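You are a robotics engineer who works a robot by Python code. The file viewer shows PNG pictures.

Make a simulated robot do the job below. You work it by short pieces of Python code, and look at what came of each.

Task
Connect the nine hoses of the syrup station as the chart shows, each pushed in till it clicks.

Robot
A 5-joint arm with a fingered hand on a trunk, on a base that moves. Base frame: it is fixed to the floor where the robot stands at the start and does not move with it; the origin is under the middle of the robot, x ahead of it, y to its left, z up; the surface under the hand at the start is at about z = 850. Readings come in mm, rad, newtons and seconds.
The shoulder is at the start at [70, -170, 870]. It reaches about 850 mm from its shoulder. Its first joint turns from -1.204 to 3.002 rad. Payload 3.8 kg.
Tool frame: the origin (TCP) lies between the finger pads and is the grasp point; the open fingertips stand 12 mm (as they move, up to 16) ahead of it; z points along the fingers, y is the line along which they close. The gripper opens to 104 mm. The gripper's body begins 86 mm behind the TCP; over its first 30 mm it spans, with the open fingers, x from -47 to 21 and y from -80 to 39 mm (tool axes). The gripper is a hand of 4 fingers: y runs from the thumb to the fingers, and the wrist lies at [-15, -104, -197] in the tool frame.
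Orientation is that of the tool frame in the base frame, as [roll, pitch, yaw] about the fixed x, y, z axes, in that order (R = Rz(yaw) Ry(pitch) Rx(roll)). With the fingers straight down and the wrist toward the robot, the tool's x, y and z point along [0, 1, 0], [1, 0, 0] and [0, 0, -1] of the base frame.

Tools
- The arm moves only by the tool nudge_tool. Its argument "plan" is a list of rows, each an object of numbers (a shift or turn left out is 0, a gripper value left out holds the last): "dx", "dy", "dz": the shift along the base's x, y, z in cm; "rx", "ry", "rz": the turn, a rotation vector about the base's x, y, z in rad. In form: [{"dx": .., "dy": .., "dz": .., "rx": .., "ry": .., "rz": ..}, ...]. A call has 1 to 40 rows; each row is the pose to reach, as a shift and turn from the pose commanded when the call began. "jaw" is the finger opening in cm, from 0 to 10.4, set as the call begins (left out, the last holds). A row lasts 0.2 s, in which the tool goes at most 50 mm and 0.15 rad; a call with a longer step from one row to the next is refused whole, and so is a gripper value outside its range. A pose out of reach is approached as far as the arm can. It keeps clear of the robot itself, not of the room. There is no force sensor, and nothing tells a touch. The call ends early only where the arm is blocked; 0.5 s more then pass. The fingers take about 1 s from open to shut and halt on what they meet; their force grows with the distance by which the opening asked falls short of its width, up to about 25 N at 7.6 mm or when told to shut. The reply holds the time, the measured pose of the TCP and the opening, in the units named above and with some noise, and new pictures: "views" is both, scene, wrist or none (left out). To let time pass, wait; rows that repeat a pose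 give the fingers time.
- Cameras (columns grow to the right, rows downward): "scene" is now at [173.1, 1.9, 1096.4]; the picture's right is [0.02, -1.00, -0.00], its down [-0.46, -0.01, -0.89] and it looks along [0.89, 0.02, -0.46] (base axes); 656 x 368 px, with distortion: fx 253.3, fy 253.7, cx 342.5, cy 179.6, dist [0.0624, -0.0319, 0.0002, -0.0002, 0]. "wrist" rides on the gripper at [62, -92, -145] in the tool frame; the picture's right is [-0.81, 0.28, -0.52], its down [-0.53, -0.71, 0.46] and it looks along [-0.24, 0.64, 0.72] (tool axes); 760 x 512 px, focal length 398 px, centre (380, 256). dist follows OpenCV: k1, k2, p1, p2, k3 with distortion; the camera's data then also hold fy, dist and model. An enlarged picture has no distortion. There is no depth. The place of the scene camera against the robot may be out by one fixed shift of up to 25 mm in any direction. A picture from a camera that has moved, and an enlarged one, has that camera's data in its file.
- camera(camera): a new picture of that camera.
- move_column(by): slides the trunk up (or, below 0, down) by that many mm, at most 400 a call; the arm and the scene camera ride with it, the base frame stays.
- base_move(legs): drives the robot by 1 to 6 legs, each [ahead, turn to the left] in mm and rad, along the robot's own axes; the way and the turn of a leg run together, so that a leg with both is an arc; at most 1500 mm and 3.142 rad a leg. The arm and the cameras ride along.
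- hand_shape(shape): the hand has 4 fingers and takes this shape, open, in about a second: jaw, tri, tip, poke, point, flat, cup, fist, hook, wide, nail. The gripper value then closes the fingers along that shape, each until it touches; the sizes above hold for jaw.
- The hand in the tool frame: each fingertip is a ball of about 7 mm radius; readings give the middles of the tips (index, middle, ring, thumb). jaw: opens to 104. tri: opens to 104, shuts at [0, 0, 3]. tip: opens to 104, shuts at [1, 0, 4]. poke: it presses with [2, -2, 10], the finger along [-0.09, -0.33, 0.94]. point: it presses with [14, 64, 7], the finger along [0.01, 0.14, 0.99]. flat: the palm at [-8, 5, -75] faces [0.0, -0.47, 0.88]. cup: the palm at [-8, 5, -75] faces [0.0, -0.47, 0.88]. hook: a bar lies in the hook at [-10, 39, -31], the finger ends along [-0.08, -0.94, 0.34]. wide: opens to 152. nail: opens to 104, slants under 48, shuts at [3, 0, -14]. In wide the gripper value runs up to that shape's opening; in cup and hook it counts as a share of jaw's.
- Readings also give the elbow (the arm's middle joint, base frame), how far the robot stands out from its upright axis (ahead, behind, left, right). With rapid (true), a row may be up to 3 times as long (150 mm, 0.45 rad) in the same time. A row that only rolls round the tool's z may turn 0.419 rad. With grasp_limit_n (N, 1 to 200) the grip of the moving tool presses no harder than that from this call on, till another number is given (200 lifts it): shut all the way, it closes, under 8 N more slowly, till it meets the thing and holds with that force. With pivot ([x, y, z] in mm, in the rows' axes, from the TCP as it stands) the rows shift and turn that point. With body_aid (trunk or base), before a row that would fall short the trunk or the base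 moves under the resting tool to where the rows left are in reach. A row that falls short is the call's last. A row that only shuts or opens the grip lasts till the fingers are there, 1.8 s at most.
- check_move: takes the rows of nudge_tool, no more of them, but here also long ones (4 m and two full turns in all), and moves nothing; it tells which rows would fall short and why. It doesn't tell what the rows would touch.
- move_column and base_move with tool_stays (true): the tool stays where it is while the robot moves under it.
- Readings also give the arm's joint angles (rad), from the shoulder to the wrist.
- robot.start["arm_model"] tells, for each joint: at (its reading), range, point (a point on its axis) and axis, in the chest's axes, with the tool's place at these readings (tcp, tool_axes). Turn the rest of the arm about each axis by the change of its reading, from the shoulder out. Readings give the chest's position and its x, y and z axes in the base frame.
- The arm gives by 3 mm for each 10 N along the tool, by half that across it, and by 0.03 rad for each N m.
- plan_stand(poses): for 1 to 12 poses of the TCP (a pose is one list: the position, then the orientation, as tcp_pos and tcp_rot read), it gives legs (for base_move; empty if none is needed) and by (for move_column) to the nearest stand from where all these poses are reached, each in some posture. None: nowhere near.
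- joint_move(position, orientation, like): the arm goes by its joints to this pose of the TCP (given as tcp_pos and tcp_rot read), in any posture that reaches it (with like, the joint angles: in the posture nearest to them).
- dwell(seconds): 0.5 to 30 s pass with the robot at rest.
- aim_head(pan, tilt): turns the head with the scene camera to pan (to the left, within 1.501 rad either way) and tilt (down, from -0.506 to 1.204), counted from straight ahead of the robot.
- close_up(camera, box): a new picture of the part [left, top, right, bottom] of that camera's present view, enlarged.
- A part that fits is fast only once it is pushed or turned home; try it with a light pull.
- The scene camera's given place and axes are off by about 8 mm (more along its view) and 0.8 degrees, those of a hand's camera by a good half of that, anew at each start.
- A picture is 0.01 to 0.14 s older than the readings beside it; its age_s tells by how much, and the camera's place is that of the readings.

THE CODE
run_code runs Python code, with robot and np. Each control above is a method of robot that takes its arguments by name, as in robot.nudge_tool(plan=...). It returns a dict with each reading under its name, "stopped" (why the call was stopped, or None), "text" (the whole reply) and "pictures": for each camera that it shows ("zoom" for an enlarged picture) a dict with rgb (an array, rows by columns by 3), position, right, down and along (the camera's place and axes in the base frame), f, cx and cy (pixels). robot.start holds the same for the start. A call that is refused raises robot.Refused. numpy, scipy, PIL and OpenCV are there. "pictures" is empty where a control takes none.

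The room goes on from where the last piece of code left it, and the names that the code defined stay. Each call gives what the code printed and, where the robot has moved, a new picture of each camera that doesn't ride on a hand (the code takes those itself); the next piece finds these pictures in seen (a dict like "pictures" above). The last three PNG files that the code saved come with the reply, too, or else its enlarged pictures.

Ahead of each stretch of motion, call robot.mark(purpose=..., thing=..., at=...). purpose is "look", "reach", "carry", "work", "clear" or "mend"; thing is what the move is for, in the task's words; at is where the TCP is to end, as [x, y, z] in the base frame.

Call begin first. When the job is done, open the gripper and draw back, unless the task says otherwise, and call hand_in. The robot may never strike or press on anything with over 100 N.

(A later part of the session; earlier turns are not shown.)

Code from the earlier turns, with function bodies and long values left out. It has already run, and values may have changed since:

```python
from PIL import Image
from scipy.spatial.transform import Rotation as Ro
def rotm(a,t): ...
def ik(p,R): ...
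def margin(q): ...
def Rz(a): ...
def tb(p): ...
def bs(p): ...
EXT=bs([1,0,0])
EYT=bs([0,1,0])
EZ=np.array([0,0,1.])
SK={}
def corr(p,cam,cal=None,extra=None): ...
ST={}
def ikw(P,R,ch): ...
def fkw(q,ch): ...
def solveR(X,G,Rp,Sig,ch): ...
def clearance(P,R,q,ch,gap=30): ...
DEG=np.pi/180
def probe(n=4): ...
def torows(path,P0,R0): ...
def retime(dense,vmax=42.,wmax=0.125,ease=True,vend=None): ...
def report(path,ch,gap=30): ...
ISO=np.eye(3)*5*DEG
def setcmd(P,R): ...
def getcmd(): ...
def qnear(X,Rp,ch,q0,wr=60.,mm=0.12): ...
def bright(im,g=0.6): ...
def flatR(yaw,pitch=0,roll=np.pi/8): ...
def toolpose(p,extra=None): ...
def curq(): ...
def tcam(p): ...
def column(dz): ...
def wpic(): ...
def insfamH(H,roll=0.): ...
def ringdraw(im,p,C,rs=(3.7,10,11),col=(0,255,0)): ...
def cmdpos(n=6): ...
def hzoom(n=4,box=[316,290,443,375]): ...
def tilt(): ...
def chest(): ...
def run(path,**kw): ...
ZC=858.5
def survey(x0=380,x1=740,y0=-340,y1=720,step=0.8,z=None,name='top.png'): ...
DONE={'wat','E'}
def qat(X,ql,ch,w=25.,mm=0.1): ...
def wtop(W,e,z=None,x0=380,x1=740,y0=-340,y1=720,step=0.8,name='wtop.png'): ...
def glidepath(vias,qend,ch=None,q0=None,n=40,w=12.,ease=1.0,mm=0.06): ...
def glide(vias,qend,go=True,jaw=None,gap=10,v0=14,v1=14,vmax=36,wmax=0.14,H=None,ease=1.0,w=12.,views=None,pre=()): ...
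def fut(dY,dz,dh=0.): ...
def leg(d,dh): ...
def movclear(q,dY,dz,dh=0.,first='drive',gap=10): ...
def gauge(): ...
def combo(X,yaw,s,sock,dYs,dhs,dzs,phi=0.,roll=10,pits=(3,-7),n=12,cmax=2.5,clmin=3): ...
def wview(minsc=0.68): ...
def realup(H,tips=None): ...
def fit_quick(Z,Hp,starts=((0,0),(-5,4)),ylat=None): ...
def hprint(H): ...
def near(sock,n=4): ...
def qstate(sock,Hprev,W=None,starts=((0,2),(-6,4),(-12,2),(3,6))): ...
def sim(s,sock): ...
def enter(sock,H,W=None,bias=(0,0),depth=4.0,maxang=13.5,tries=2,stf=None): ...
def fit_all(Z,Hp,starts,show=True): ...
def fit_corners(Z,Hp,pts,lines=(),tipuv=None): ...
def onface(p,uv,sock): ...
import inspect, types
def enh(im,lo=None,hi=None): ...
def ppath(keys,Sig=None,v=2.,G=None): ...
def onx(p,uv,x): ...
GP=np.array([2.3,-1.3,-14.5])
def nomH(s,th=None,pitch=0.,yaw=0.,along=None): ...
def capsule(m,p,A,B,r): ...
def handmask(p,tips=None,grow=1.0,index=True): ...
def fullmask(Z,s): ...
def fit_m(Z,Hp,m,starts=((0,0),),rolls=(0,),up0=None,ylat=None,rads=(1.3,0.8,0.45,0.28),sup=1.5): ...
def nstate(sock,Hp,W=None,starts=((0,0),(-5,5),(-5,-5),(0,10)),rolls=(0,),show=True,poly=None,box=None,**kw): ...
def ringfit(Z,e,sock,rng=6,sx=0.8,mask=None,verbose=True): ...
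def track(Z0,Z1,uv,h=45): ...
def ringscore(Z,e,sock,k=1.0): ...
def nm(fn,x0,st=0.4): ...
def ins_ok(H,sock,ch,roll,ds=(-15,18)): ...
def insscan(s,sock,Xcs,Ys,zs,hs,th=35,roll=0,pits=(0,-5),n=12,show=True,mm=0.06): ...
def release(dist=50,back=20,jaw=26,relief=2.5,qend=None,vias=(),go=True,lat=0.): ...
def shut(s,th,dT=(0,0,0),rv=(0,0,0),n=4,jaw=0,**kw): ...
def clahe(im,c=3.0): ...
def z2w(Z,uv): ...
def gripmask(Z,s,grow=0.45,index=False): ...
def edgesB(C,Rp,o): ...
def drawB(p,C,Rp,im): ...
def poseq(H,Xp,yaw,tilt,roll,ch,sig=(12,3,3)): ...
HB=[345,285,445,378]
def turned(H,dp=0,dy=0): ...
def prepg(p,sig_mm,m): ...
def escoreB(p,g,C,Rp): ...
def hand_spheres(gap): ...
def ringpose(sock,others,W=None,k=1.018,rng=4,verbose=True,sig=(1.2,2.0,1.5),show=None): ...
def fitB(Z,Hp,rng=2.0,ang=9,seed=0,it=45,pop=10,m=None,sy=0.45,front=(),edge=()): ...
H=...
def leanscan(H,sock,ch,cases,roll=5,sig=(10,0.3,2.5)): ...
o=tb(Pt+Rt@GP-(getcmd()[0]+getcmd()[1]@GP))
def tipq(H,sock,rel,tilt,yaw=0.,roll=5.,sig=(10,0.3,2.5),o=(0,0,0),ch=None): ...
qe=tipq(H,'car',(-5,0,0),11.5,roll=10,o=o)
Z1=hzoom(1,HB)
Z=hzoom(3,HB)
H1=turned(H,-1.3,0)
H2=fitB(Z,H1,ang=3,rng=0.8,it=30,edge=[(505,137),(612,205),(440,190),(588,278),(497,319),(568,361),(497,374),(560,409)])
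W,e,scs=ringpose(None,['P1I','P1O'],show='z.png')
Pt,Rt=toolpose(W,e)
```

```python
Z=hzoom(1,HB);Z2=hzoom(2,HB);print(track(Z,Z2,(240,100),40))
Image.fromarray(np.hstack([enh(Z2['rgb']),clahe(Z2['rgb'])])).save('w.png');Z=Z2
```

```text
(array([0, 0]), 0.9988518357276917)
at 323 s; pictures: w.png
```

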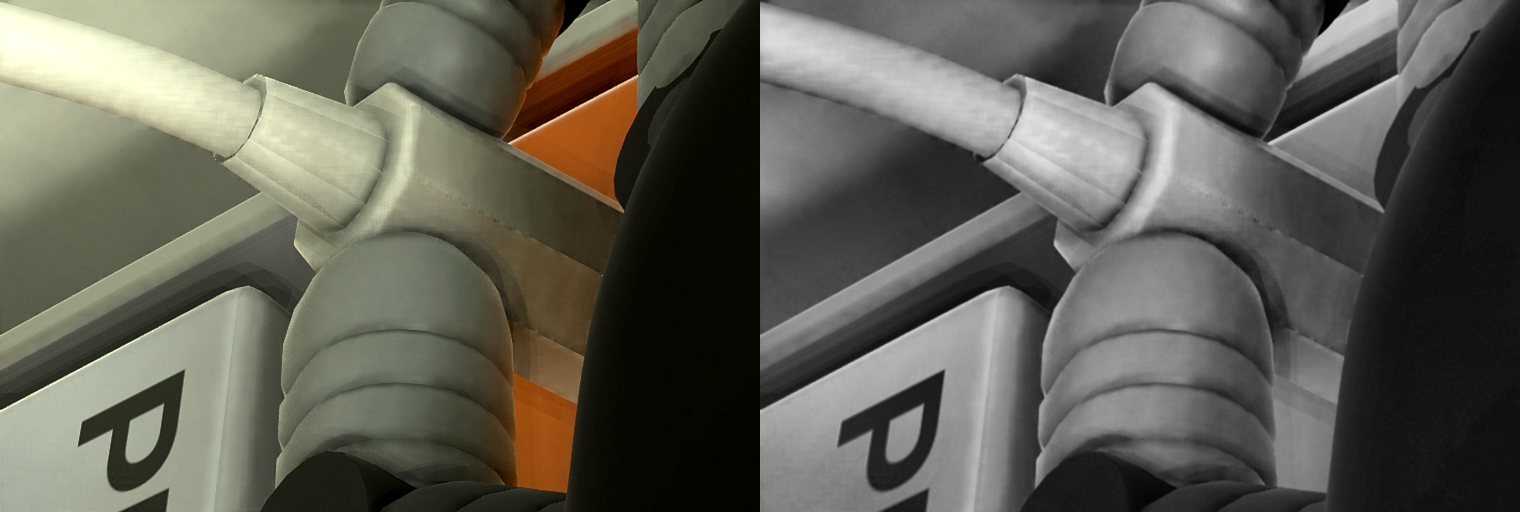

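```python
ed=[(430,101),(510,144),(622,209),(425,180),(500,222),(600,275),(516,324),(582,357),(516,375),(576,403)]
Hs=[fitB(Z,turned(H,dp,dy),ang=4,rng=1.5,it=35,edge=ed) for dp,dy in ((-4,2),(-1,5))]
Image.fromarray(np.hstack([h['im'] for h in Hs])).save('w.png')
for h in Hs:print('tip',tb(Pt+Rt@h['tip']-SK['car']).round(1),'axis',(np.arcsin(tb(Rt@h['e'])[1:])/DEG).round(1))
```

```text
others [(6.2, [-34.1, 3.0, -11.9]), (6.2, [-34.1, 2.9, -12.0]), (6.2, [-34.1, 2.9, -12.0]), (4.1, [-33.0, 1.6, -14.4])]
in hand: along,side,up [7.57 1.1  1.64] pitch,yaw,roll [-17.6   6.6  16. ] merit 6.2 tip [-34.1   3.  -11.9]
tips rel. plug (along, side, up): index [-8.  10.9 -1.4] thumb [-10.1 -12.    1.3]
others [(6.1, [-33.7, 3.2, -11.5]), (6.1, [-33.7, 3.2, -11.5]), (6.1, [-33.7, 3.2, -11.5]), (4.0, [-32.7, 2.6, -12.8])]
in hand: along,side,up [7.12 0.73 2.02] pitch,yaw,roll [-15.7   7.8  15.5] merit 6.1 tip [-33.7   3.2 -11.5]
tips rel. plug (along, side, up): index [-7.3 11.3 -2.2] thumb [-10.  -11.5   0.5]
tip [-5.7  2.6  2.3] axis [ 2.1 13.1]
tip [-6.   3.   1.9] axis [ 3.8 11.5]
at 323 s; pictures: w.png
```

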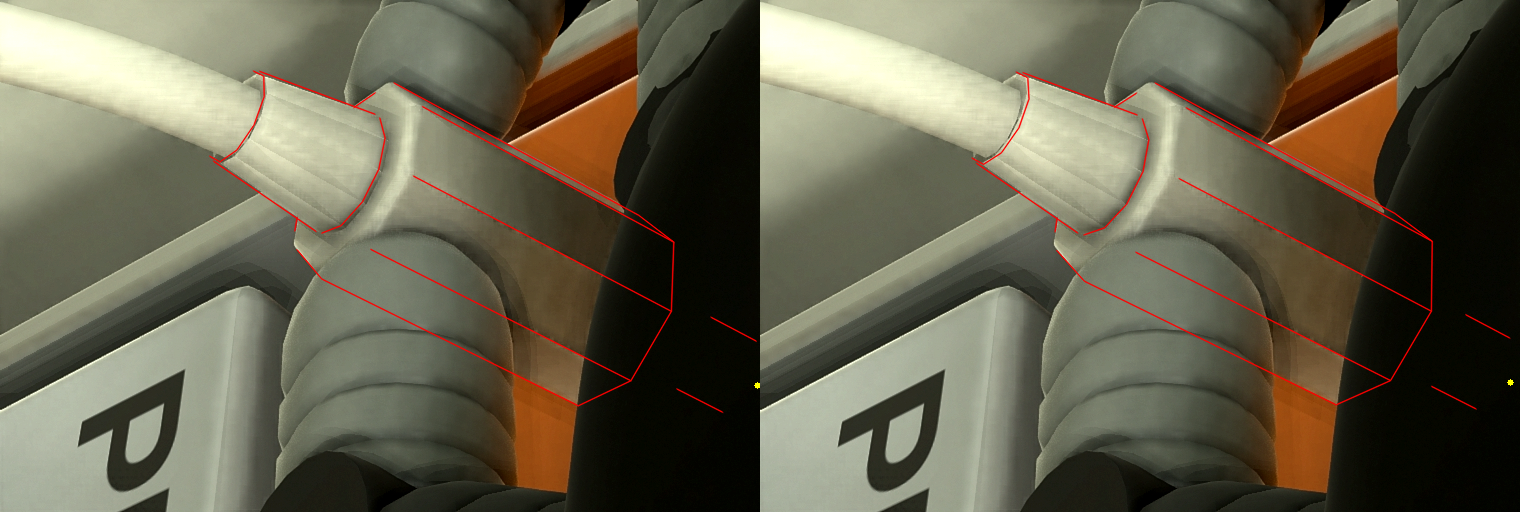

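```python
H=Hs[0]
SigY=np.array([EXT*10,EYT*0.3,EZ*3]).T*DEG
robot.mark(purpose='work',thing='push the white hose plug into CARAMEL',at=[float(v) for v in ST['P']+22*EXT])
path=ppath([((3,-2.3,-2.7),(0,0,0),2.5),((9.5,-2.3,-2.7),(0,0,0),2.2)],G=H['tip'],Sig=SigY)
r=run(path,check=False);gauge()
Z1=hzoom(1,HB);Image.fromarray(np.hstack([bright(wpic()['rgb']),drawB(tcam(Z1),H['C'],H['R'],enh(Z1['rgb']))])).save('w.png')
```

```text
rows 6 u [ 0.58 -0.05 -0.65] q [-0.42  1.13  0.65  0.64  0.99] (-0.6, 'ringPIP', 'rack')
t 324.4 tcp [702.9 643.7 995.4] err [-2.6  1.1  2.1] [2. 2. 2.] gap 7.0 trunk+0 stopped: None
   push 5 N, side lean -0.1
tips [[2.9, 11.3, -11.6], [1.0, -12.9, -15.4]] gap 7.0
at 326 s; pictures: scene, w.png
```

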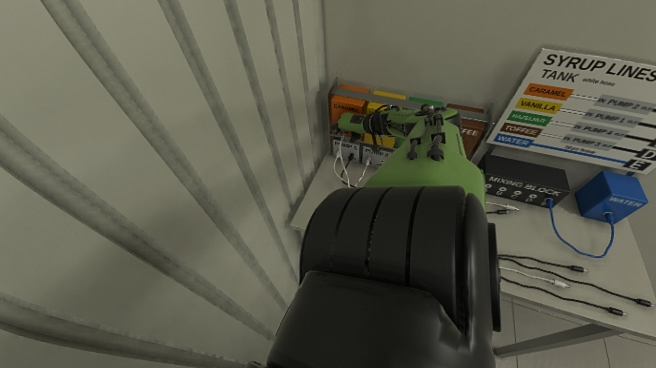

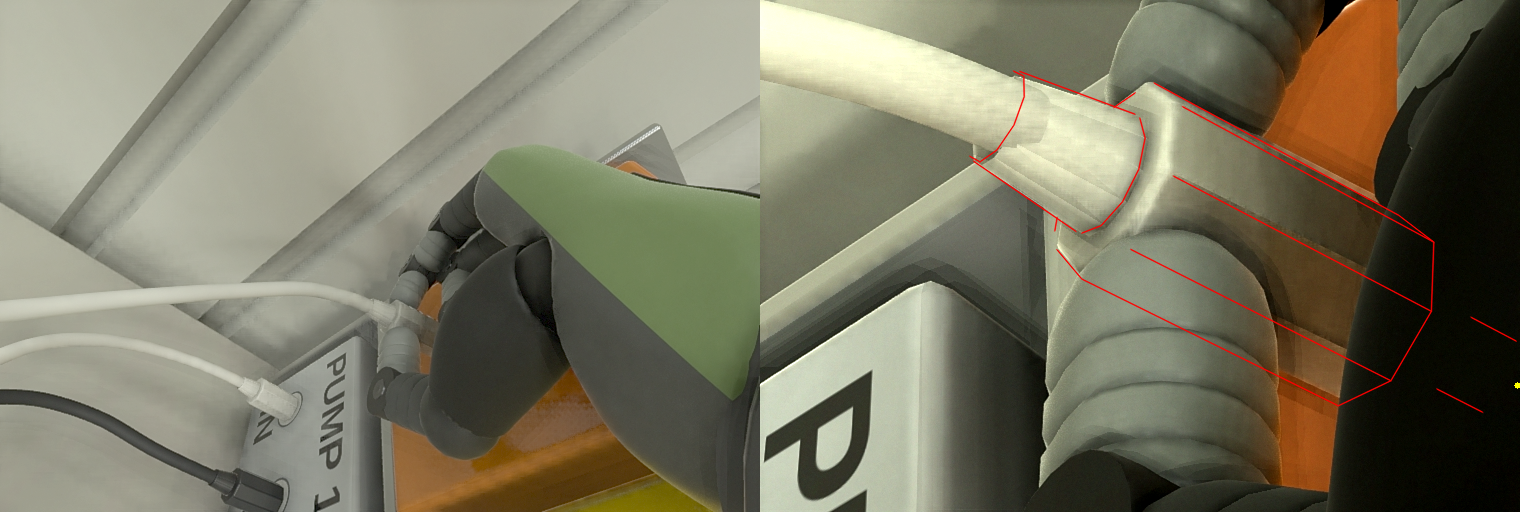

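```python
path=ppath([((-0.4,0,7.3),(0,-10,0.5),2.0)],Sig=SigY)
print(np.arcsin(path[-1]['R'][:,2]@EXT)/DEG,[p_['q'].round(2) for p_ in path][-1])
r=run(path,check=False);gauge();print(tilt())
Z=hzoom(1,HB);W=wpic();Image.fromarray(np.hstack([bright(W['rgb']),enh(Z['rgb'])])).save('w.png')
```

```text
rows 7 u [-1.68  0.06  0.39] q [-0.7   1.31  0.96  0.29  1.  ] (0.5, 'ringPIP', 'rack')
24.550718812289226 [-0.7   1.31  0.96  0.29  1.  ]
t 328.3 tcp [ 705.7  639.4 1000.5] err [-1.3 -0.1 -0.1] [-1.  2. -2.] gap 7.0 trunk+0 stopped: None
   push -6 N, side lean 0.4
tips [[3.2, 10.5, -12.6], [3.5, -12.5, -15.3]] gap 7.0
[0.757 0.366]
at 329 s; pictures: scene, w.png
```

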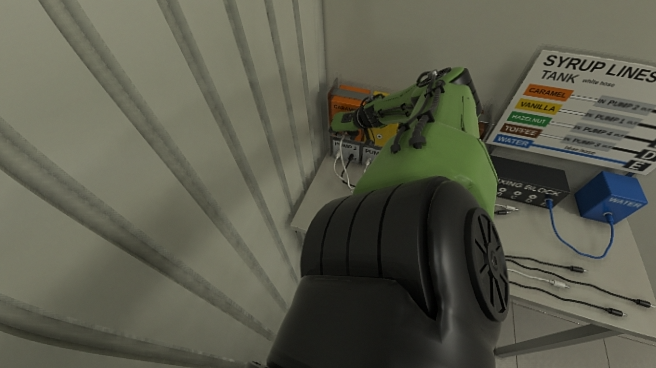

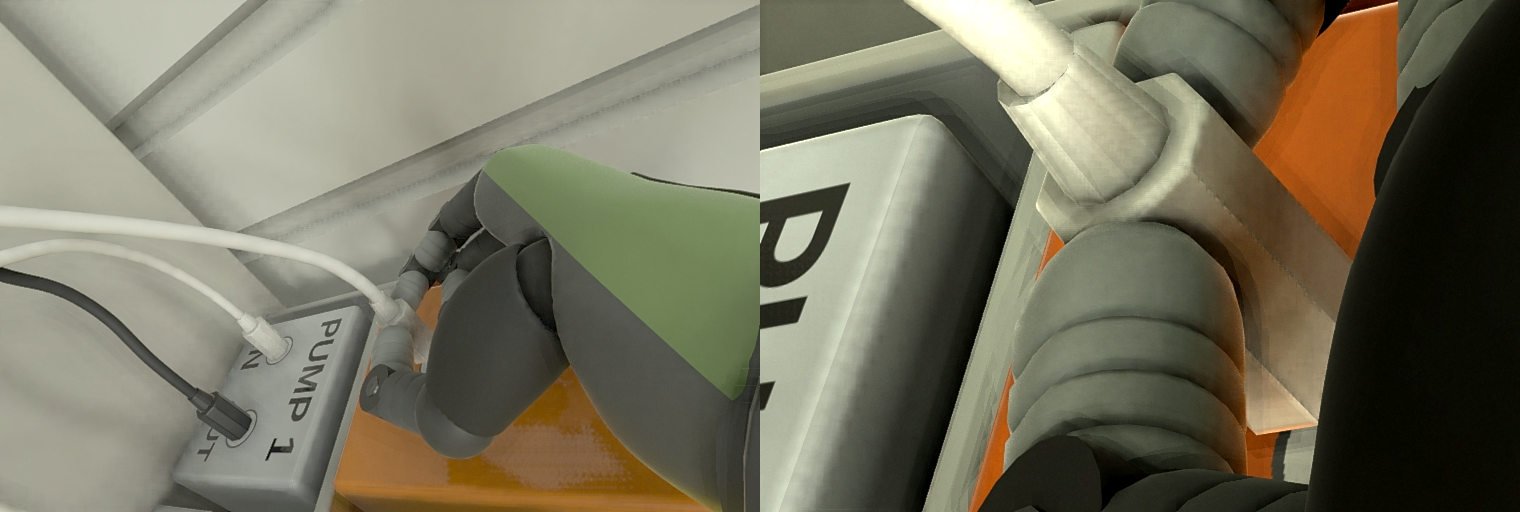

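```python
Z=hzoom(3,HB)
Hn=fitB(Z,turned(H,22,-3),ang=8,rng=2.5,it=50,front=[(557,424)],edge=[(470,125),(585,262),(440,178),(575,330),(487,352),(550,418)])
W,e,scs=ringpose(None,['P1I','P1O']);Pt,Rt=toolpose(W,e)
print('tip',tb(Pt+Rt@Hn['tip']-SK['car']).round(1),'axis',(np.arcsin(tb(Rt@Hn['e'])[1:])/DEG).round(1),'GP',tb(Pt+Rt@GP-SK['car']).round(1),'tool-cmd',tb(Pt-getcmd()[0]).round(1))
Image.fromarray(np.hstack([ringdraw(Hn['im'].copy(),corr(Z,'wrist',extra=e),SK['car'],rs=(3.7,10.18,11.2)),enh(Z['rgb'])])).save('w.png')
```

```text
others [(9.1, [-30.7, -2.9, -2.7]), (9.1, [-30.7, -2.9, -2.7]), (9.1, [-30.6, -2.9, -2.7]), (8.8, [-30.4, -3.0, -2.9])]
in hand: along,side,up [ 6.31 -0.58  0.12] pitch,yaw,roll [-0.6 -1.8 19.5] merit 9.2 tip [-30.9  -2.8  -2.4]
tips rel. plug (along, side, up): index [-6.9 12.2 -2.1] thumb [ -7.4 -10.9   0.3]
ring offset [-0.22  2.32  0.56] {'P1I': 0.25, 'P1O': 0.24}
tip [ 2.5 -0.4  0. ] axis [0.3 4.5] GP [-32.8  -0.2  -2.7] tool-cmd [-2.1 -3.1  0.3]
at 329 s; pictures: w.png
```

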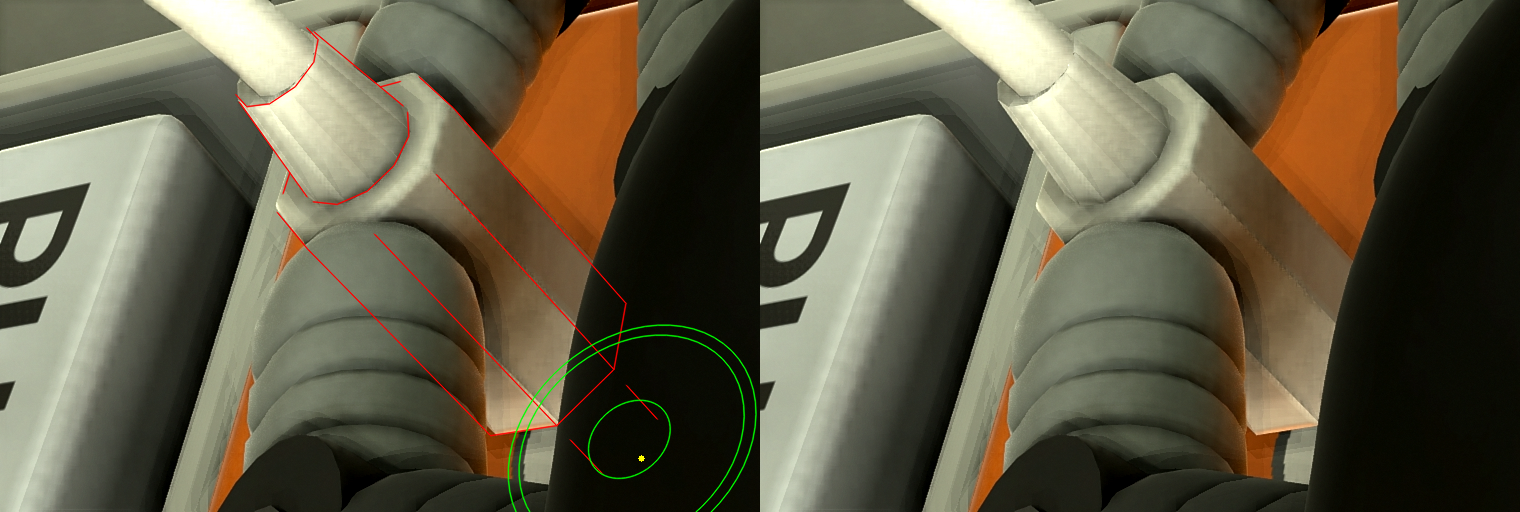

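```python
H=Hn
path=ppath([((3.5,0,2.5),(0,-4,0),2.0),((11.5,-0.8,2.7),(0,-9,0),3.0)],Sig=SigY)
r=run(path,check=False);gauge();print(tilt())
def stB(H,sock,rings,front=(),edge=(),dp=0,dy=0,ang=5,rng=2.0,it=35,show=True):
    Z=hzoom(1,HB);W,e,scs=ringpose(None,rings);Pt,Rt=toolpose(W,e)
    Hn=fitB(Z,turned(H,dp,dy),ang=ang,rng=rng,it=it,front=front,edge=edge);rel=tb(Pt+Rt@Hn['tip']-SK[sock]);ax=np.arcsin(tb(Rt@Hn['e'])[1:])/DEG
    print('tip',rel.round(1),'yaw,tilt',ax.round(1),'GP',tb(Pt+Rt@GP-SK[sock]).round(1),'tool-cmd',tb(Pt-getcmd()[0]).round(1),'theta %.0f'%(np.arcsin(Rt[:,2]@EXT)/DEG))
    if show:Image.fromarray(np.hstack([ringdraw(Hn['im'].copy(),corr(Z,'wrist',extra=e),SK[sock],rs=(3.7,10.18,11.2)),enh(Z['rgb'])])).save('w.png')
    return dict(H=Hn,W=W,Z=Z,e=e,P=Pt,R=Rt,rel=rel,yaw=ax[0],tilt=ax[1])
s=stB(H,'car',['P1I','P1O'],dp=11)
```

```text
rows 7 u [-0.43  0.01  0.02] q [-0.7   1.32  1.01  0.12  0.87] (1.7, 'ringPIP', 'rack')
t 329.8 tcp [ 709.4  640.  1001.7] err [-10.8   2.1  -2.9] [ 51. 105.  -4.] gap 6.8 trunk+0 stopped: None
time_s: 329.8
tcp_pos: [798.9, 524.0, 1001.7]
tcp_rot: [3.079, 0.483, 3.008]
finger_gap: 6.8
shape: nail
fingertips: [[4.1, 9.8, -13.1], [-8.0, -2.2, -58.2], [-24.9, -4.6, -66.4], [3.9, -14.2, -15.0]]
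joint angles: [-0.7, 1.314, 0.0, 0.983, 0.0, 0.229, 0.953]
elbow: [517.0, 307.6, 1350.2]
out of reach, approached as far as the arm can: row 4 (row 4: the arm can't take that pose from this posture; short by 3.0 mm and 0.035 rad)
joints allow a turn about the tool's z of: [0.0, 0.0]
trunk travel left (down, up): [-890.0, 50.0]
robot x, y, heading: [19.3, 347.9, 1.415]
stands out: [344.0, 272.0, 309.0, 768.0]
chest position: [15.8, 348.5, 1438.5]
chest axes: [[0.1529, 0.9882, 0.0001], [-0.9882, 0.1529, -0.0004], [-0.0004, -0.0001, 1.0]]
head pan, tilt: [-1.25, 0.901]
   push 5 N, side lean -0.2
tips [[4.1, 9.8, -13.1], [3.9, -14.2, -15.0]] gap 6.8
[-0.68 -0.16]
ring offset [1.33 2.06 1.18] {'P1I': 0.25, 'P1O': 0.24}
others [(11.6, [-26.7, 0.7, 2.6]), (11.6, [-26.7, 0.7, 2.7]), (11.5, [-26.6, 0.9, 2.8]), (4.9, [-28.6, -3.4, 1.3])]
in hand: along,side,up [ 4.57 -0.28 -1.29] pitch,yaw,roll [ 8.9  4.6 20.9] merit 11.6 tip [-26.7   0.7   2.6]
tips rel. plug (along, side, up): index [-4.7 11.8 -1.4] thumb [ -7.3 -12.1   0.1]
tip [ 4.3  4.7 -4.2] yaw,tilt [ 7.3 -1.4] GP [-29.2   1.   -2.8] tool-cmd [-11.2  -0.6  -3.3] theta 28
at 330 s; pictures: scene, w.png
```

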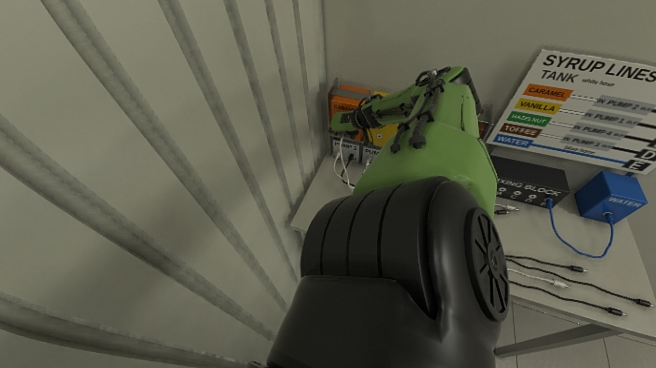

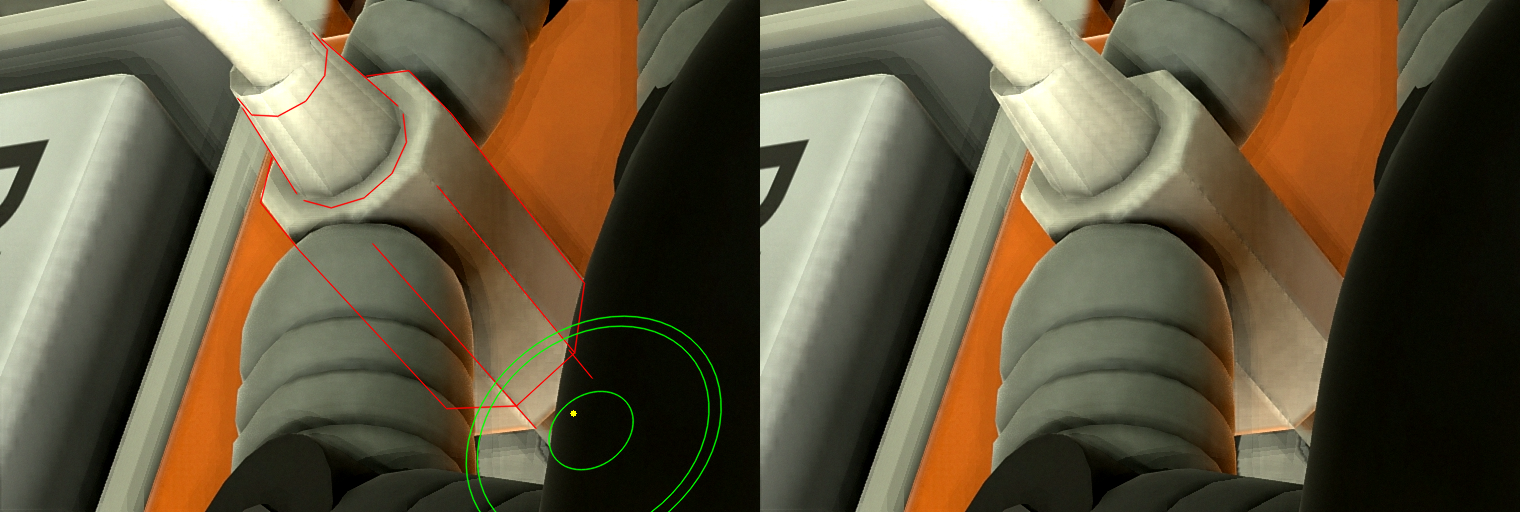

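```python
print([p_['q'].round(3) for p_ in path])
print(robot.check_move(plan=[dict(dx=0)])['text'])
```

```text
[array([-0.675,  1.295,  0.948,  0.281,  0.959]), array([-0.693,  1.31 ,  0.969,  0.245,  0.955]), array([-0.709,  1.323,  0.989,  0.21 ,  0.949]), array([-0.71 ,  1.324,  0.996,  0.187,  0.931]), array([-0.709,  1.324,  1.003,  0.165,  0.913]), array([-0.707,  1.323,  1.009,  0.143,  0.893]), array([-0.704,  1.321,  1.015,  0.122,  0.872])]
every row is in reach
fingertips at the last pose, as now bent (base frame): [[793.0, 534.0, 1013.0], [781.0, 521.0, 1057.0], [792.0, 517.0, 1072.0], [789.0, 511.0, 1013.0]]
at 330 s; pictures: scene
```

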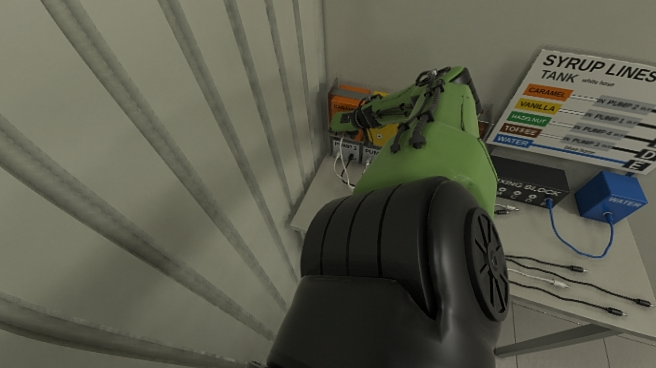

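```python
Pn=cmdpos(8);Pp,Rp=probe(8)
print('cmd',tb(Pn).round(2),'meas',tb(ST['P']).round(1),'rows',[tb(p_['P']).round(1) for p_ in path[1:4]])
print([ (Ro.from_matrix(Rp@R_.T).as_rotvec()*1e3).round(0) for R_ in (ST['R'],path[1]['R'],path[2]['R'],path[3]['R'])])
Pq,Rq=fkw(curq(),chest());print(curq(),tb(Pq).round(1),(Ro.from_matrix(Rq@ST['R'].T).as_rotvec()*1e3).round(0),ikw(Pn,ST['R'],chest()),ikw(Pn,Rq,chest()))
print(robot.start['arm_model'] if 'arm_model' in robot.start else None)
```

```text
cmd [ 711.95  640.27 1002.5 ] meas [ 709.4  640.  1001.7] rows [array([ 709.8,  639.3, 1002.7]), array([ 711.3,  639. , 1003.6]), array([ 713.5,  638.7, 1003.9])]
[array([-12.,  -5.,   1.]), array([-23.,  -9.,   3.]), array([ 3., 11.,  1.]), array([16., 30.,  0.])]
[-0.728  1.333  1.028  0.115  0.892] [ 719.1  635.2 1002.4] [-80. -86.   3.] (array([-0.69 ,  1.313,  0.972,  0.237,  0.948]), np.float64(0.009788443472954468)) (array([-0.756,  1.35 ,  1.069,  0.08 ,  0.919]), np.float64(-0.017269961577378964))
{'at': [2.21604, -0.17069, 0.0, 0.36687, 0.0, -1.93697, 0.17052], 'range': [[-1.15192, 2.96706], [-0.40143, 2.56563], [0.0, 0.0], [0.03491, 2.51327], [0.0, 0.0], [-2.00713, 2.00713], [-3.00197, 3.00197]], 'point': [[70.0, -100.3, 0.1], [70.0, -169.5, 0.1], [150.2, -152.2, 60.4], [319.5, -111.8, 225.0], [391.6, -95.6, 285.3], [491.7, -65.1, 447.2], [524.8, -65.1, 403.3]], 'axis': [[0.0, -1.0, 0.0001], [0.6014, -0.0001, -0.799], [0.0, 0.0, 0.0], [0.1357, -0.9855, 0.1022], [0.0, 0.0, 0.0], [0.1357, -0.9855, 0.1022], [0.6019, 0.0001, -0.7986]], 'slides': [False, False, False, False, False, False, False], 'tcp': [596.1, -50.1, 250.0], 'tool_axes': [[-0.0001, 1.0, 0.0], [1.0, 0.0001, 0.0001], [0.0001, 0.0, -1.0]]}
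at 330 s; pictures: scene
```

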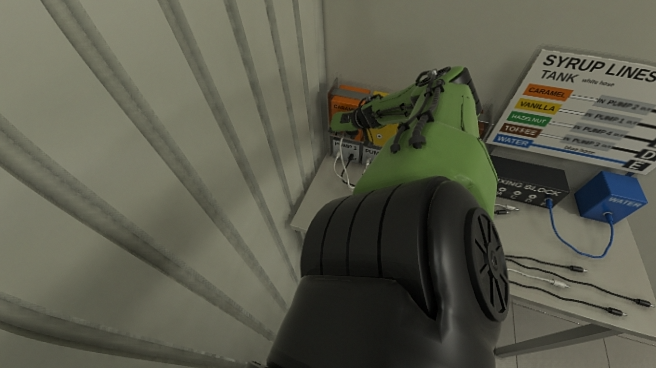

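```python
Rm=Ro.from_rotvec(0.5*Ro.from_matrix(Rp@ST['R'].T).as_rotvec()).as_matrix()@ST['R']
q=solveR(Pn,np.zeros(3),Rm,ISO,chest());print(q['u']*87,q['q']);setcmd(Pn,q['R'])
q0=q['q']
def chkq(qq,n=3):
    pp=[dict(zip('PR',fkw(q0+(qq-q0)*t,chest()))) for t in np.linspace(0,1,n+1)[1:]]
    return robot.check_move(plan=torows(pp,*getcmd()))['text'].split('\n')[0][:150]
for dq in ([-0.05,0,0,0,0],[-0.15,0,0,0,0],[0,0.05,0,0,0],[0,0.15,0,0,0],[0,0,0.1,0,0],[0,0,0,-0.1,0],[0,0,0,-0.3,0],[0,0,0,0,-0.1],[0.05,0,0,-0.1,-0.1]):
    print(dq,chkq(q0+np.array(dq)))
```

```text
[ 3.908 -5.643 -1.534] [-0.699  1.316  0.981  0.224  0.949]
[-0.05, 0, 0, 0, 0] every row is in reach
[-0.15, 0, 0, 0, 0] every row is in reach
[0, 0.05, 0, 0, 0] every row is in reach
[0, 0.15, 0, 0, 0] every row is in reach
[0, 0, 0.1, 0, 0] every row is in reach
[0, 0, 0, -0.1, 0] every row is in reach
[0, 0, 0, -0.3, 0] every row is in reach
[0, 0, 0, 0, -0.1] every row is in reach
[0.05, 0, 0, -0.1, -0.1] every row is in reach
at 330 s; pictures: scene
```

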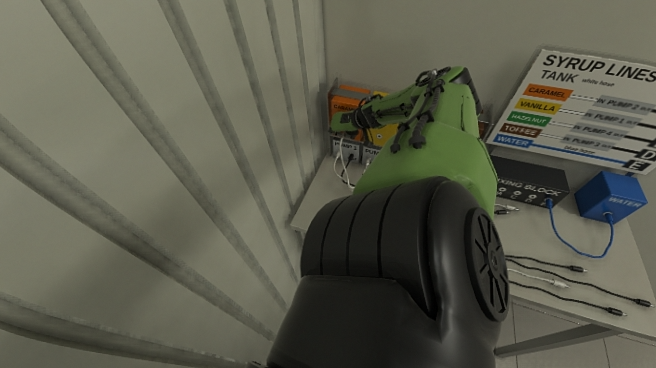

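```python
s=stB(H,'car',['P1I','P1O'],dp=6,front=[(533,428)],edge=[(470,143),(583,278),(440,188),(565,343),(475,360),(528,422)],it=45)
CH0=[tuple(x.copy() for x in chest())]
def tryrows(path):return robot.check_move(plan=torows(path,*getcmd()))['text'].split('\n')[0][:170]
path=ppath([((8,-0.8,2.0),(0,-5,0),3.0),((17,-1.5,2.0),(0,-11,0),3.0)],Sig=SigY);print(tryrows(path))
```

```text
ring offset [1.38 2.11 1.1 ] {'P1I': 0.25, 'P1O': 0.24}
others [(11.9, [-29.5, -4.6, -2.1]), (11.9, [-29.5, -4.6, -2.0]), (11.5, [-29.2, -4.2, -1.8]), (10.8, [-28.9, -3.6, -1.1])]
in hand: along,side,up [ 5.19 -0.95 -0.66] pitch,yaw,roll [-0.5 -4.6 20.2] merit 11.9 tip [-29.5  -4.6  -2.1]
tips rel. plug (along, side, up): index [-7.3 11.5 -1.2] thumb [ -5.9 -12.5   0.6]
tip [ 4.8 -1.   1. ] yaw,tilt [-2.3  7.5] GP [-29.2   0.9  -2.8] tool-cmd [-2.9 -3.1 -1.1] theta 28
rows 8 u [-0.53  0.01 -0.01] q [-0.69  1.31  1.04  0.03  0.78] (-4.3, 'ringPIP', 'rack')
every row is in reach
at 330 s; pictures: scene, w.png
```

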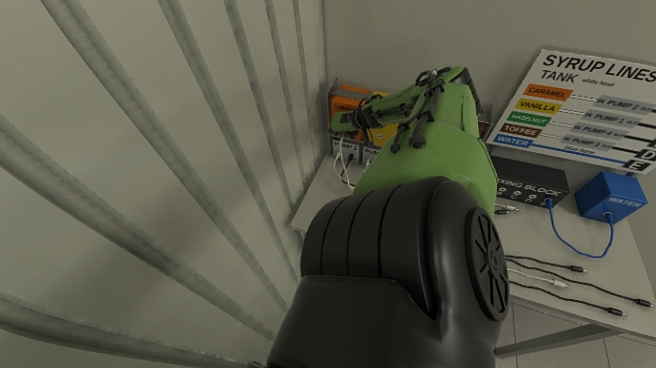

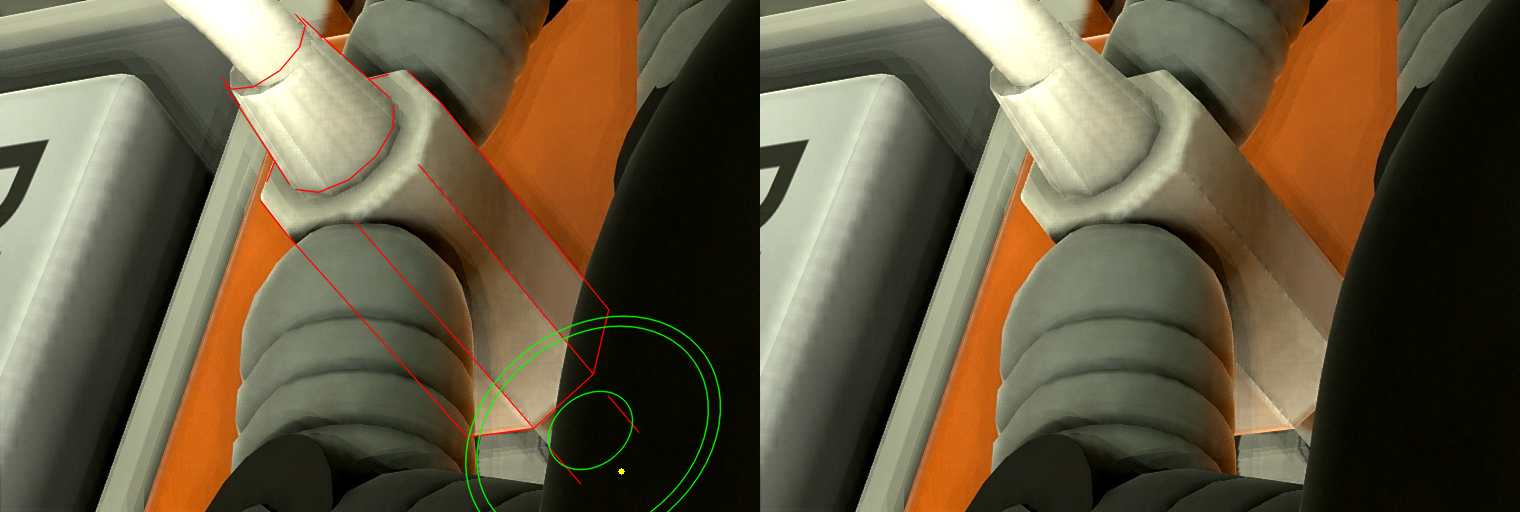

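```python
path=ppath([((6.5,-1.2,2.4),(0,-5,0),2.5),((15,-2.2,2.6),(0,-11,0),3.0)],Sig=SigY)
r=run(path);gauge();print(tilt())
Z=hzoom(1,HB);W,e,scs=ringpose(None,['P1I','P1O']);Pt,Rt=toolpose(W,e);print('GP',tb(Pt+Rt@GP-SK['car']).round(1),'tool-cmd',tb(Pt-getcmd()[0]).round(1))
def homeim(Z,e,sock,depth=16,roll=0.):
    p=corr(Z,'wrist',extra=e);im=drawB(p,SK[sock]+EXT*(depth-29),flatR(0,0,roll),enh(Z['rgb']));return ringdraw(im,p,SK[sock],rs=(10.18,11.2))
Image.fromarray(np.hstack([homeim(Z,e,'car'),enh(Z['rgb'])])).save('w.png')
```

```text
rows 8 u [-0.62  0.01 -0.01] q [-0.71  1.33  1.06  0.01  0.8 ] (-2.4, 'ringPIP', 'rack')
t 331.8 tcp [ 723.3  638.5 1005.6] err [-5.7  1.5 -1.2] [ 0. 10.  3.] gap 7.2 trunk+0 stopped: None
   push 12 N, side lean 0.3
tips [[4.1, 9.8, -13.1], [3.9, -14.2, -15.0]] gap 7.2
[-1.661  0.295]
ring offset [-0.98  2.58  1.34] {'P1I': 0.25, 'P1O': 0.24}
GP [-17.7   0.5  -1. ] tool-cmd [-6.4 -1.3 -2. ]
at 332 s; pictures: scene, w.png
```

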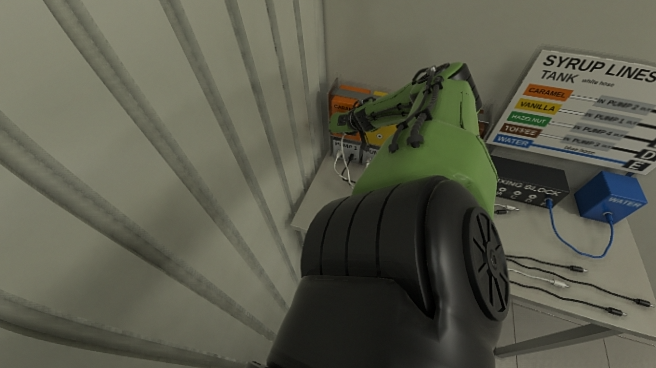

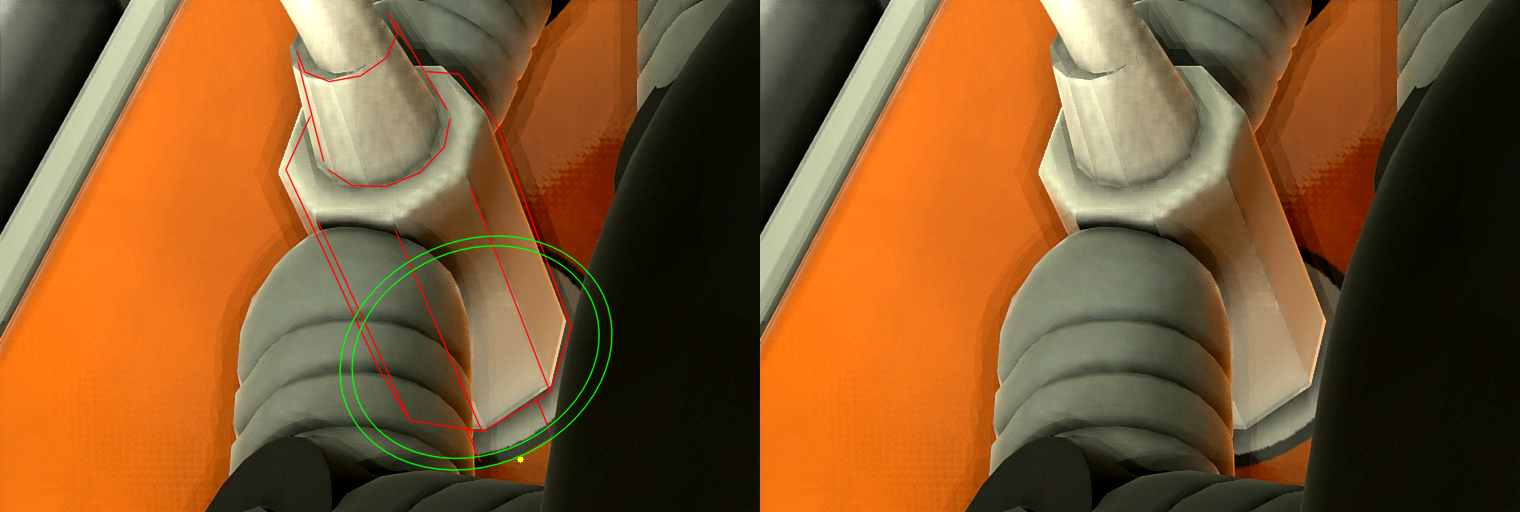

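```python
r=run(ppath([((2.6,-0.3,0),(0,0,0),1.5)],Sig=SigY))
Z0=hzoom(1,HB)
robot.mark(purpose='work',thing='try the white hose plug in CARAMEL with a light pull',at=[float(v) for v in ST['P']-3*EXT])
r=run(ppath([((-12,2.5,0),(0,0,0),3.5)],Sig=SigY));gauge()
Z1=hzoom(1,HB);Image.fromarray(np.hstack([enh(Z0['rgb']),enh(Z1['rgb'])])).save('z.png')
```

```text
rows 2 u [ 0.06 -0.    0.  ] q [-0.7   1.32  1.04  0.03  0.79] (-4.9, 'ringPIP', 'rack')
t 332.7 tcp [ 723.9  638.7 1006.8] err [-7.7  1.9 -0. ] [1. 4. 6.] gap 7.3 trunk+0 stopped: None
   push 18 N, side lean -0.0
rows 4 u [-0.26  0.   -0.02] q [-0.77  1.38  1.12 -0.05  0.85] (-2.0, 'ringPIP', 'rack')
t 333.7 tcp [ 723.1  638.8 1006.4] err [ 3.5 -0.  -0.4] [-4.  5.  4.] gap 6.3 trunk+0 stopped: None
   push -7 N, side lean 0.4
tips [[2.8, 10.9, -11.5], [4.5, -14.0, -14.7]] gap 6.3
at 334 s; pictures: scene, z.png
```

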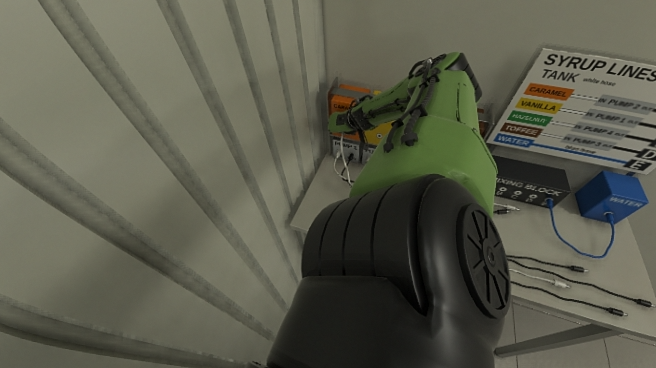

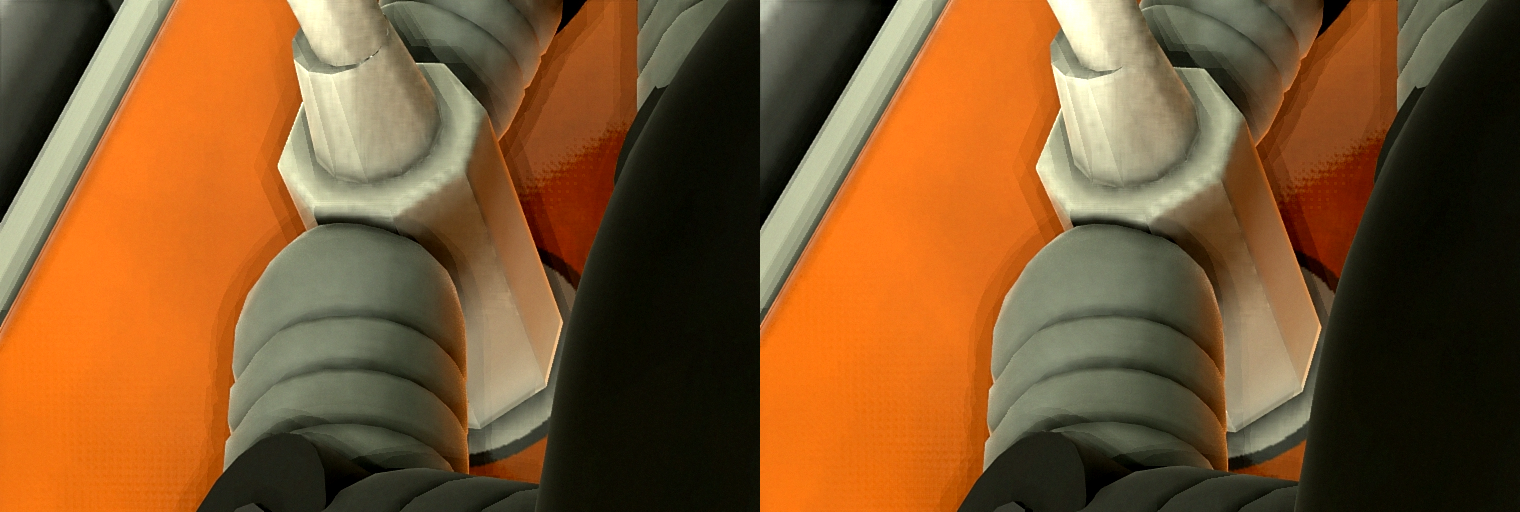

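```python
DONE.add('car')
robot.mark(purpose='clear',thing='white hose plug in CARAMEL',at=[float(v) for v in ST['P']-45*EXT+40*EZ])
release(go=False,dist=45,back=15,relief=3.5)
o=combo([442,592],90*DEG,1,'P2O',np.arange(-220,1,20),[0,-5,-10],np.arange(-200,1,20),roll=12,pits=(3,-2),clmin=-3,n=10)
```

```text
rows 2 min clear (7.7, 'thDist', 'bootcar') min margin 0.21
[ 712  638 1017] [ 710  639 1019] [ 687  656 1025]
0.7 dY -180 dh -5 dz -180 pick [-0.6 -0.6 -0.5] [-0.09  0.71  1.89 -1.41  1.85] ins [(13, 0.58, 0.26, (5.5, 'thIP', 'plugP2I')), (13, 0.45, 0.27, (-2.5, 'cam', 'rack'))]
0.8 dY -140 dh -5 dz -160 pick [-1.  -0.4 -0.3] [-0.26  0.78  1.94 -1.34  1.98] ins [(6, 0.63, 0.23, (1.4, 'thIP', 'plugP2I')), (6, 0.51, 0.23, (-1.5, 'cam', 'rack'))]
0.9 dY -120 dh -10 dz -180 pick [-0.7 -0.5 -0.5] [-0.19  0.72  2.01 -1.4   1.85] ins [(8, 0.79, 0.17, (2.5, 'thIP', 'plugP2I')), (8, 0.68, 0.16, (-2.2, 'cam', 'rack'))]
1.4 dY -120 dh -5 dz -160 pick [-1.8 -0.6 -0.3] [-0.35  0.83  1.99 -1.31  2.08] ins [(3, 0.7, 0.19, (-0.7, 'thIP', 'plugP2I')), (2, 0.59, 0.19, (-0.5, 'thIP', 'plugP2I'))]
1.7 dY -120 dh 0 dz -140 pick [-1.5 -0.3 -0.1] [-0.49  0.92  1.96 -1.26  2.28] ins [(-2, 0.54, 0.23, (-2.8, 'thIP', 'plugP2I')), (-1, 0.41, 0.25, (-2.3, 'thIP', 'plugP2I'))]
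1.9 dY -140 dh -10 dz -200 pick [-0.7 -1.  -1. ] [-0.1   0.7   2.   -1.47  1.79] ins [(11, 0.79, 0.15, (4.3, 'thIP', 'plugP2I')), (11, 0.68, 0.15, (-2.5, 'cam', 'rack'))]
2.1 dY -100 dh -10 dz -180 pick [-1.8 -0.8 -0.6] [-0.29  0.78  2.06 -1.37  1.95] ins [(5, 0.86, 0.13, (0.4, 'thIP', 'plugP2I')), (4, 0.76, 0.12, (0.3, 'thIP', 'plugP2I'))]
2.1 dY -160 dh -5 dz -180 pick [-2.  -1.  -0.8] [-0.18  0.76  1.95 -1.39  1.95] ins [(9, 0.67, 0.21, (3.0, 'thIP', 'plugP2I')), (9, 0.55, 0.21, (1.0, 'cam', 'rack'))]
2.2 dY -100 dh -5 dz -160 pick [-2.1 -0.5 -0.2] [-0.45  0.9   2.04 -1.29  2.18] ins [(-1, 0.74, 0.15, (-2.4, 'thIP', 'plugP2I')), (-1, 0.64, 0.15, (-2.3, 'thIP', 'plugP2I'))]
2.9 dY -160 dh 0 dz -160 pick [-3.7 -0.9 -0.4] [-0.35  0.87  1.94 -1.3   2.18] ins [(4, 0.58, 0.24, (-0.1, 'thIP', 'plugP2I')), (4, 0.46, 0.25, (0.3, 'thIP', 'plugP2I'))]
at 334 s; pictures: none, as the robot has not moved
```

```python
def release(keys=((-12,0,20),(-45,0,55)),jaw=26,relief=3.0,go=True,qend=None,w=12.,rv=None):
    ch=chest();Pc,Rc=getcmd();X0=Pc+Rc@GP+relief*EXT;h=solveR(X0,GP,Rc,ISO,ch);X0t=tb(X0)
    if qend is None:
        R1=Rc if rv is None else Ro.from_rotvec(bs(rv)*DEG).as_matrix()@Rc
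        qend=qnear(bs(X0t+keys[-1]),R1,ch,h['q'],wr=40,mm=0.15)['q'];vias=[X0t+k for k in keys[:-1]]
    else:vias=[X0t+k for k in keys]
    dense=glidepath(vias,qend,ch,q0=h['q'],w=w);P0,P1=dense[0]['P'],dense[-1]['P']
    for d_ in dense:d_['v']=min(38,np.linalg.norm(d_['P']-P0)*0.6+10,np.linalg.norm(d_['P']-P1)*0.6+20)
    path=[h,h]+retime(dense,wmax=0.14);report(path[4:],ch,jaw)
    if go:return run(path,jaw=jaw)
    for s_ in path[1:]:print('  ',tb(s_['P']+s_['R']@GP).round(0),s_['q'].round(2),'theta %.0f'%(np.arcsin(s_['R'][:,2]@EXT)/DEG),tb(s_['R'][:,1]).round(2),clearance(s_['P'],s_['R'],s_['q'],ch,jaw))
    print(tryrows(path));return path
qe=qat((610,610,1085),np.array([-0.45,1.15,1.45,-0.9,1.2]),chest());print(qe.round(2))
p_=release(keys=((-12,0,20),(-45,-5,48)),qend=qe,go=False)
print(movclear(qe,-170,0,-5*DEG,gap=26))
```

```text
[-0.64  1.31  1.8  -1.54  1.1 ]
rows 9 min clear (13.7, 'ringPIP', 'rack') min margin 0.28
   [ 712.  638. 1017.] [-0.77  1.38  1.11 -0.03  0.85] theta 39 [-0.06  0.99 -0.1 ] (3.3, 'ringKn', 'rack')
   [ 710.  638. 1021.] [-0.84  1.44  1.15 -0.1   0.9 ] theta 41 [-0.05  0.99 -0.15] (6.2, 'ringKn', 'rack')
   [ 708.  638. 1025.] [-0.89  1.48  1.23 -0.25  0.92] theta 44 [-0.    0.98 -0.19] (10.8, 'ringPIP', 'rack')
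   [ 705.  638. 1029.] [-0.88  1.47  1.3  -0.41  0.92] theta 48 [ 0.07  0.98 -0.19] (13.7, 'ringPIP', 'rack')
   [ 701.  638. 1035.] [-0.86  1.46  1.36 -0.56  0.92] theta 50 [ 0.14  0.97 -0.17] (17.9, 'ringPIP', 'rack')
   [ 694.  638. 1043.] [-0.83  1.45  1.43 -0.72  0.93] theta 51 [ 0.22  0.96 -0.14] (24.0, 'ringPIP', 'rack')
   [ 685.  637. 1052.] [-0.8   1.44  1.49 -0.88  0.94] theta 52 [ 0.3   0.95 -0.1 ] (32.5, 'ringPIP', 'rack')
   [ 672.  634. 1061.] [-0.77  1.42  1.56 -1.03  0.97] theta 51 [ 0.39  0.92 -0.05] (42.2, 'idxDIP', 'rack')
   [ 656.  630. 1070.] [-0.74  1.39  1.64 -1.19  1.  ] theta 49 [0.47 0.88 0.01] (52.8, 'idxDIP', 'bootcar')
   [ 638.  624. 1077.] [-0.7   1.36  1.71 -1.35  1.04] theta 47 [0.56 0.83 0.07] (57.3, 'palm', 'left')
   [ 618.  615. 1082.] [-0.66  1.32  1.78 -1.5   1.09] theta 43 [0.64 0.76 0.13] (64.3, 'palm', 'left')
   [ 612.  612. 1083.] [-0.64  1.31  1.8  -1.54  1.1 ] theta 42 [0.66 0.74 0.15] (66.8, 'palm', 'left')
every row is in reach
(66.8, 'palm', 'left')
at 334 s; pictures: scene
```

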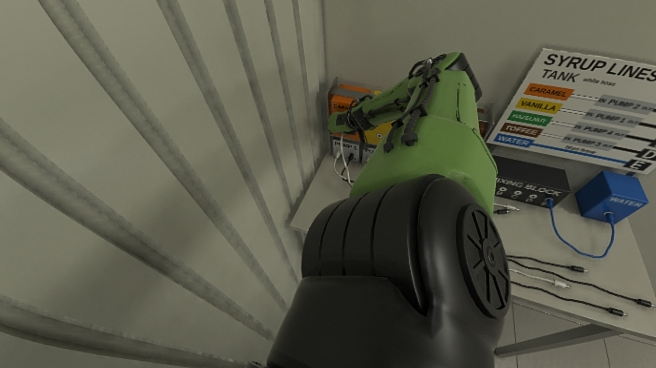

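```python
def sync():
    Pn=cmdpos(6);Pc,Rc=getcmd();print('cmd drift',tb(Pn-Pc).round(1))
    Rm=Ro.from_rotvec(0.5*Ro.from_matrix(ST['R']@Rc.T).as_rotvec()).as_matrix()@Rc if np.linalg.norm(Ro.from_matrix(ST['R']@Rc.T).as_rotvec())<0.02 else ST['R']
    q=solveR(Pn,np.zeros(3),Rm,ISO,chest());setcmd(Pn,q['R'])
r=release(keys=((-12,0,20),(-45,-5,48)),qend=qe)
if r is not None and 'short' not in r['text']:
    robot.mark(purpose='reach',thing='black hose plug for PUMP 2 OUT',at=[float(v) for v in bs([442,592,ZC-12])])
    leg(-175,-5*DEG);sync()
    W,e=wview(0.65);Image.fromarray(bright(W['rgb'])).save('w.png');wtop(W,e,x0=380,x1=740,y0=150,y1=720,step=0.5);tiles=survey()
```

```text
rows 9 min clear (13.7, 'ringPIP', 'rack') min margin 0.28
t 336.8 tcp [ 623.8  604.2 1076.8] err [ 0.7  0.  -0.1] [-2.  8. -4.] gap 26.8 trunk+0 stopped: None
   push -1 N, side lean 0.1
t 338.7 base [-43.102 174.968  -0.088] tcp [ 636.   372.3 1075.7] tcp-cmd (array([-0.1, -2.2, -0.7]), array([ 2.,  4., -2.])) gap 26.8 None
cmd drift [-0.2 -1.4  0.2]
W109  van:0.83(1.4,0.6) haz:0.79(1.0,0.2) tof:0.76(0.2,-0.2) P2O:0.79(1.8,0.4) P3I:0.80(1.4,0.0) P3O:0.77(1.2,-0.2) P4I:0.78(0.8,-0.6) P4O:0.77(0.4,-0.8)
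W109 rings 8 extra [-2.8  0.9  1.5  0.9 -1.4 -0.6] cost 3.7
survey rings 2 [ 0.1 -1.9 -0.9  1.3 -0.3 -0.6] pixel->table: X=740-0.8*v, Y=720-0.8*u
at 339 s; pictures: scene, w.png, wtop.png, top.png
```

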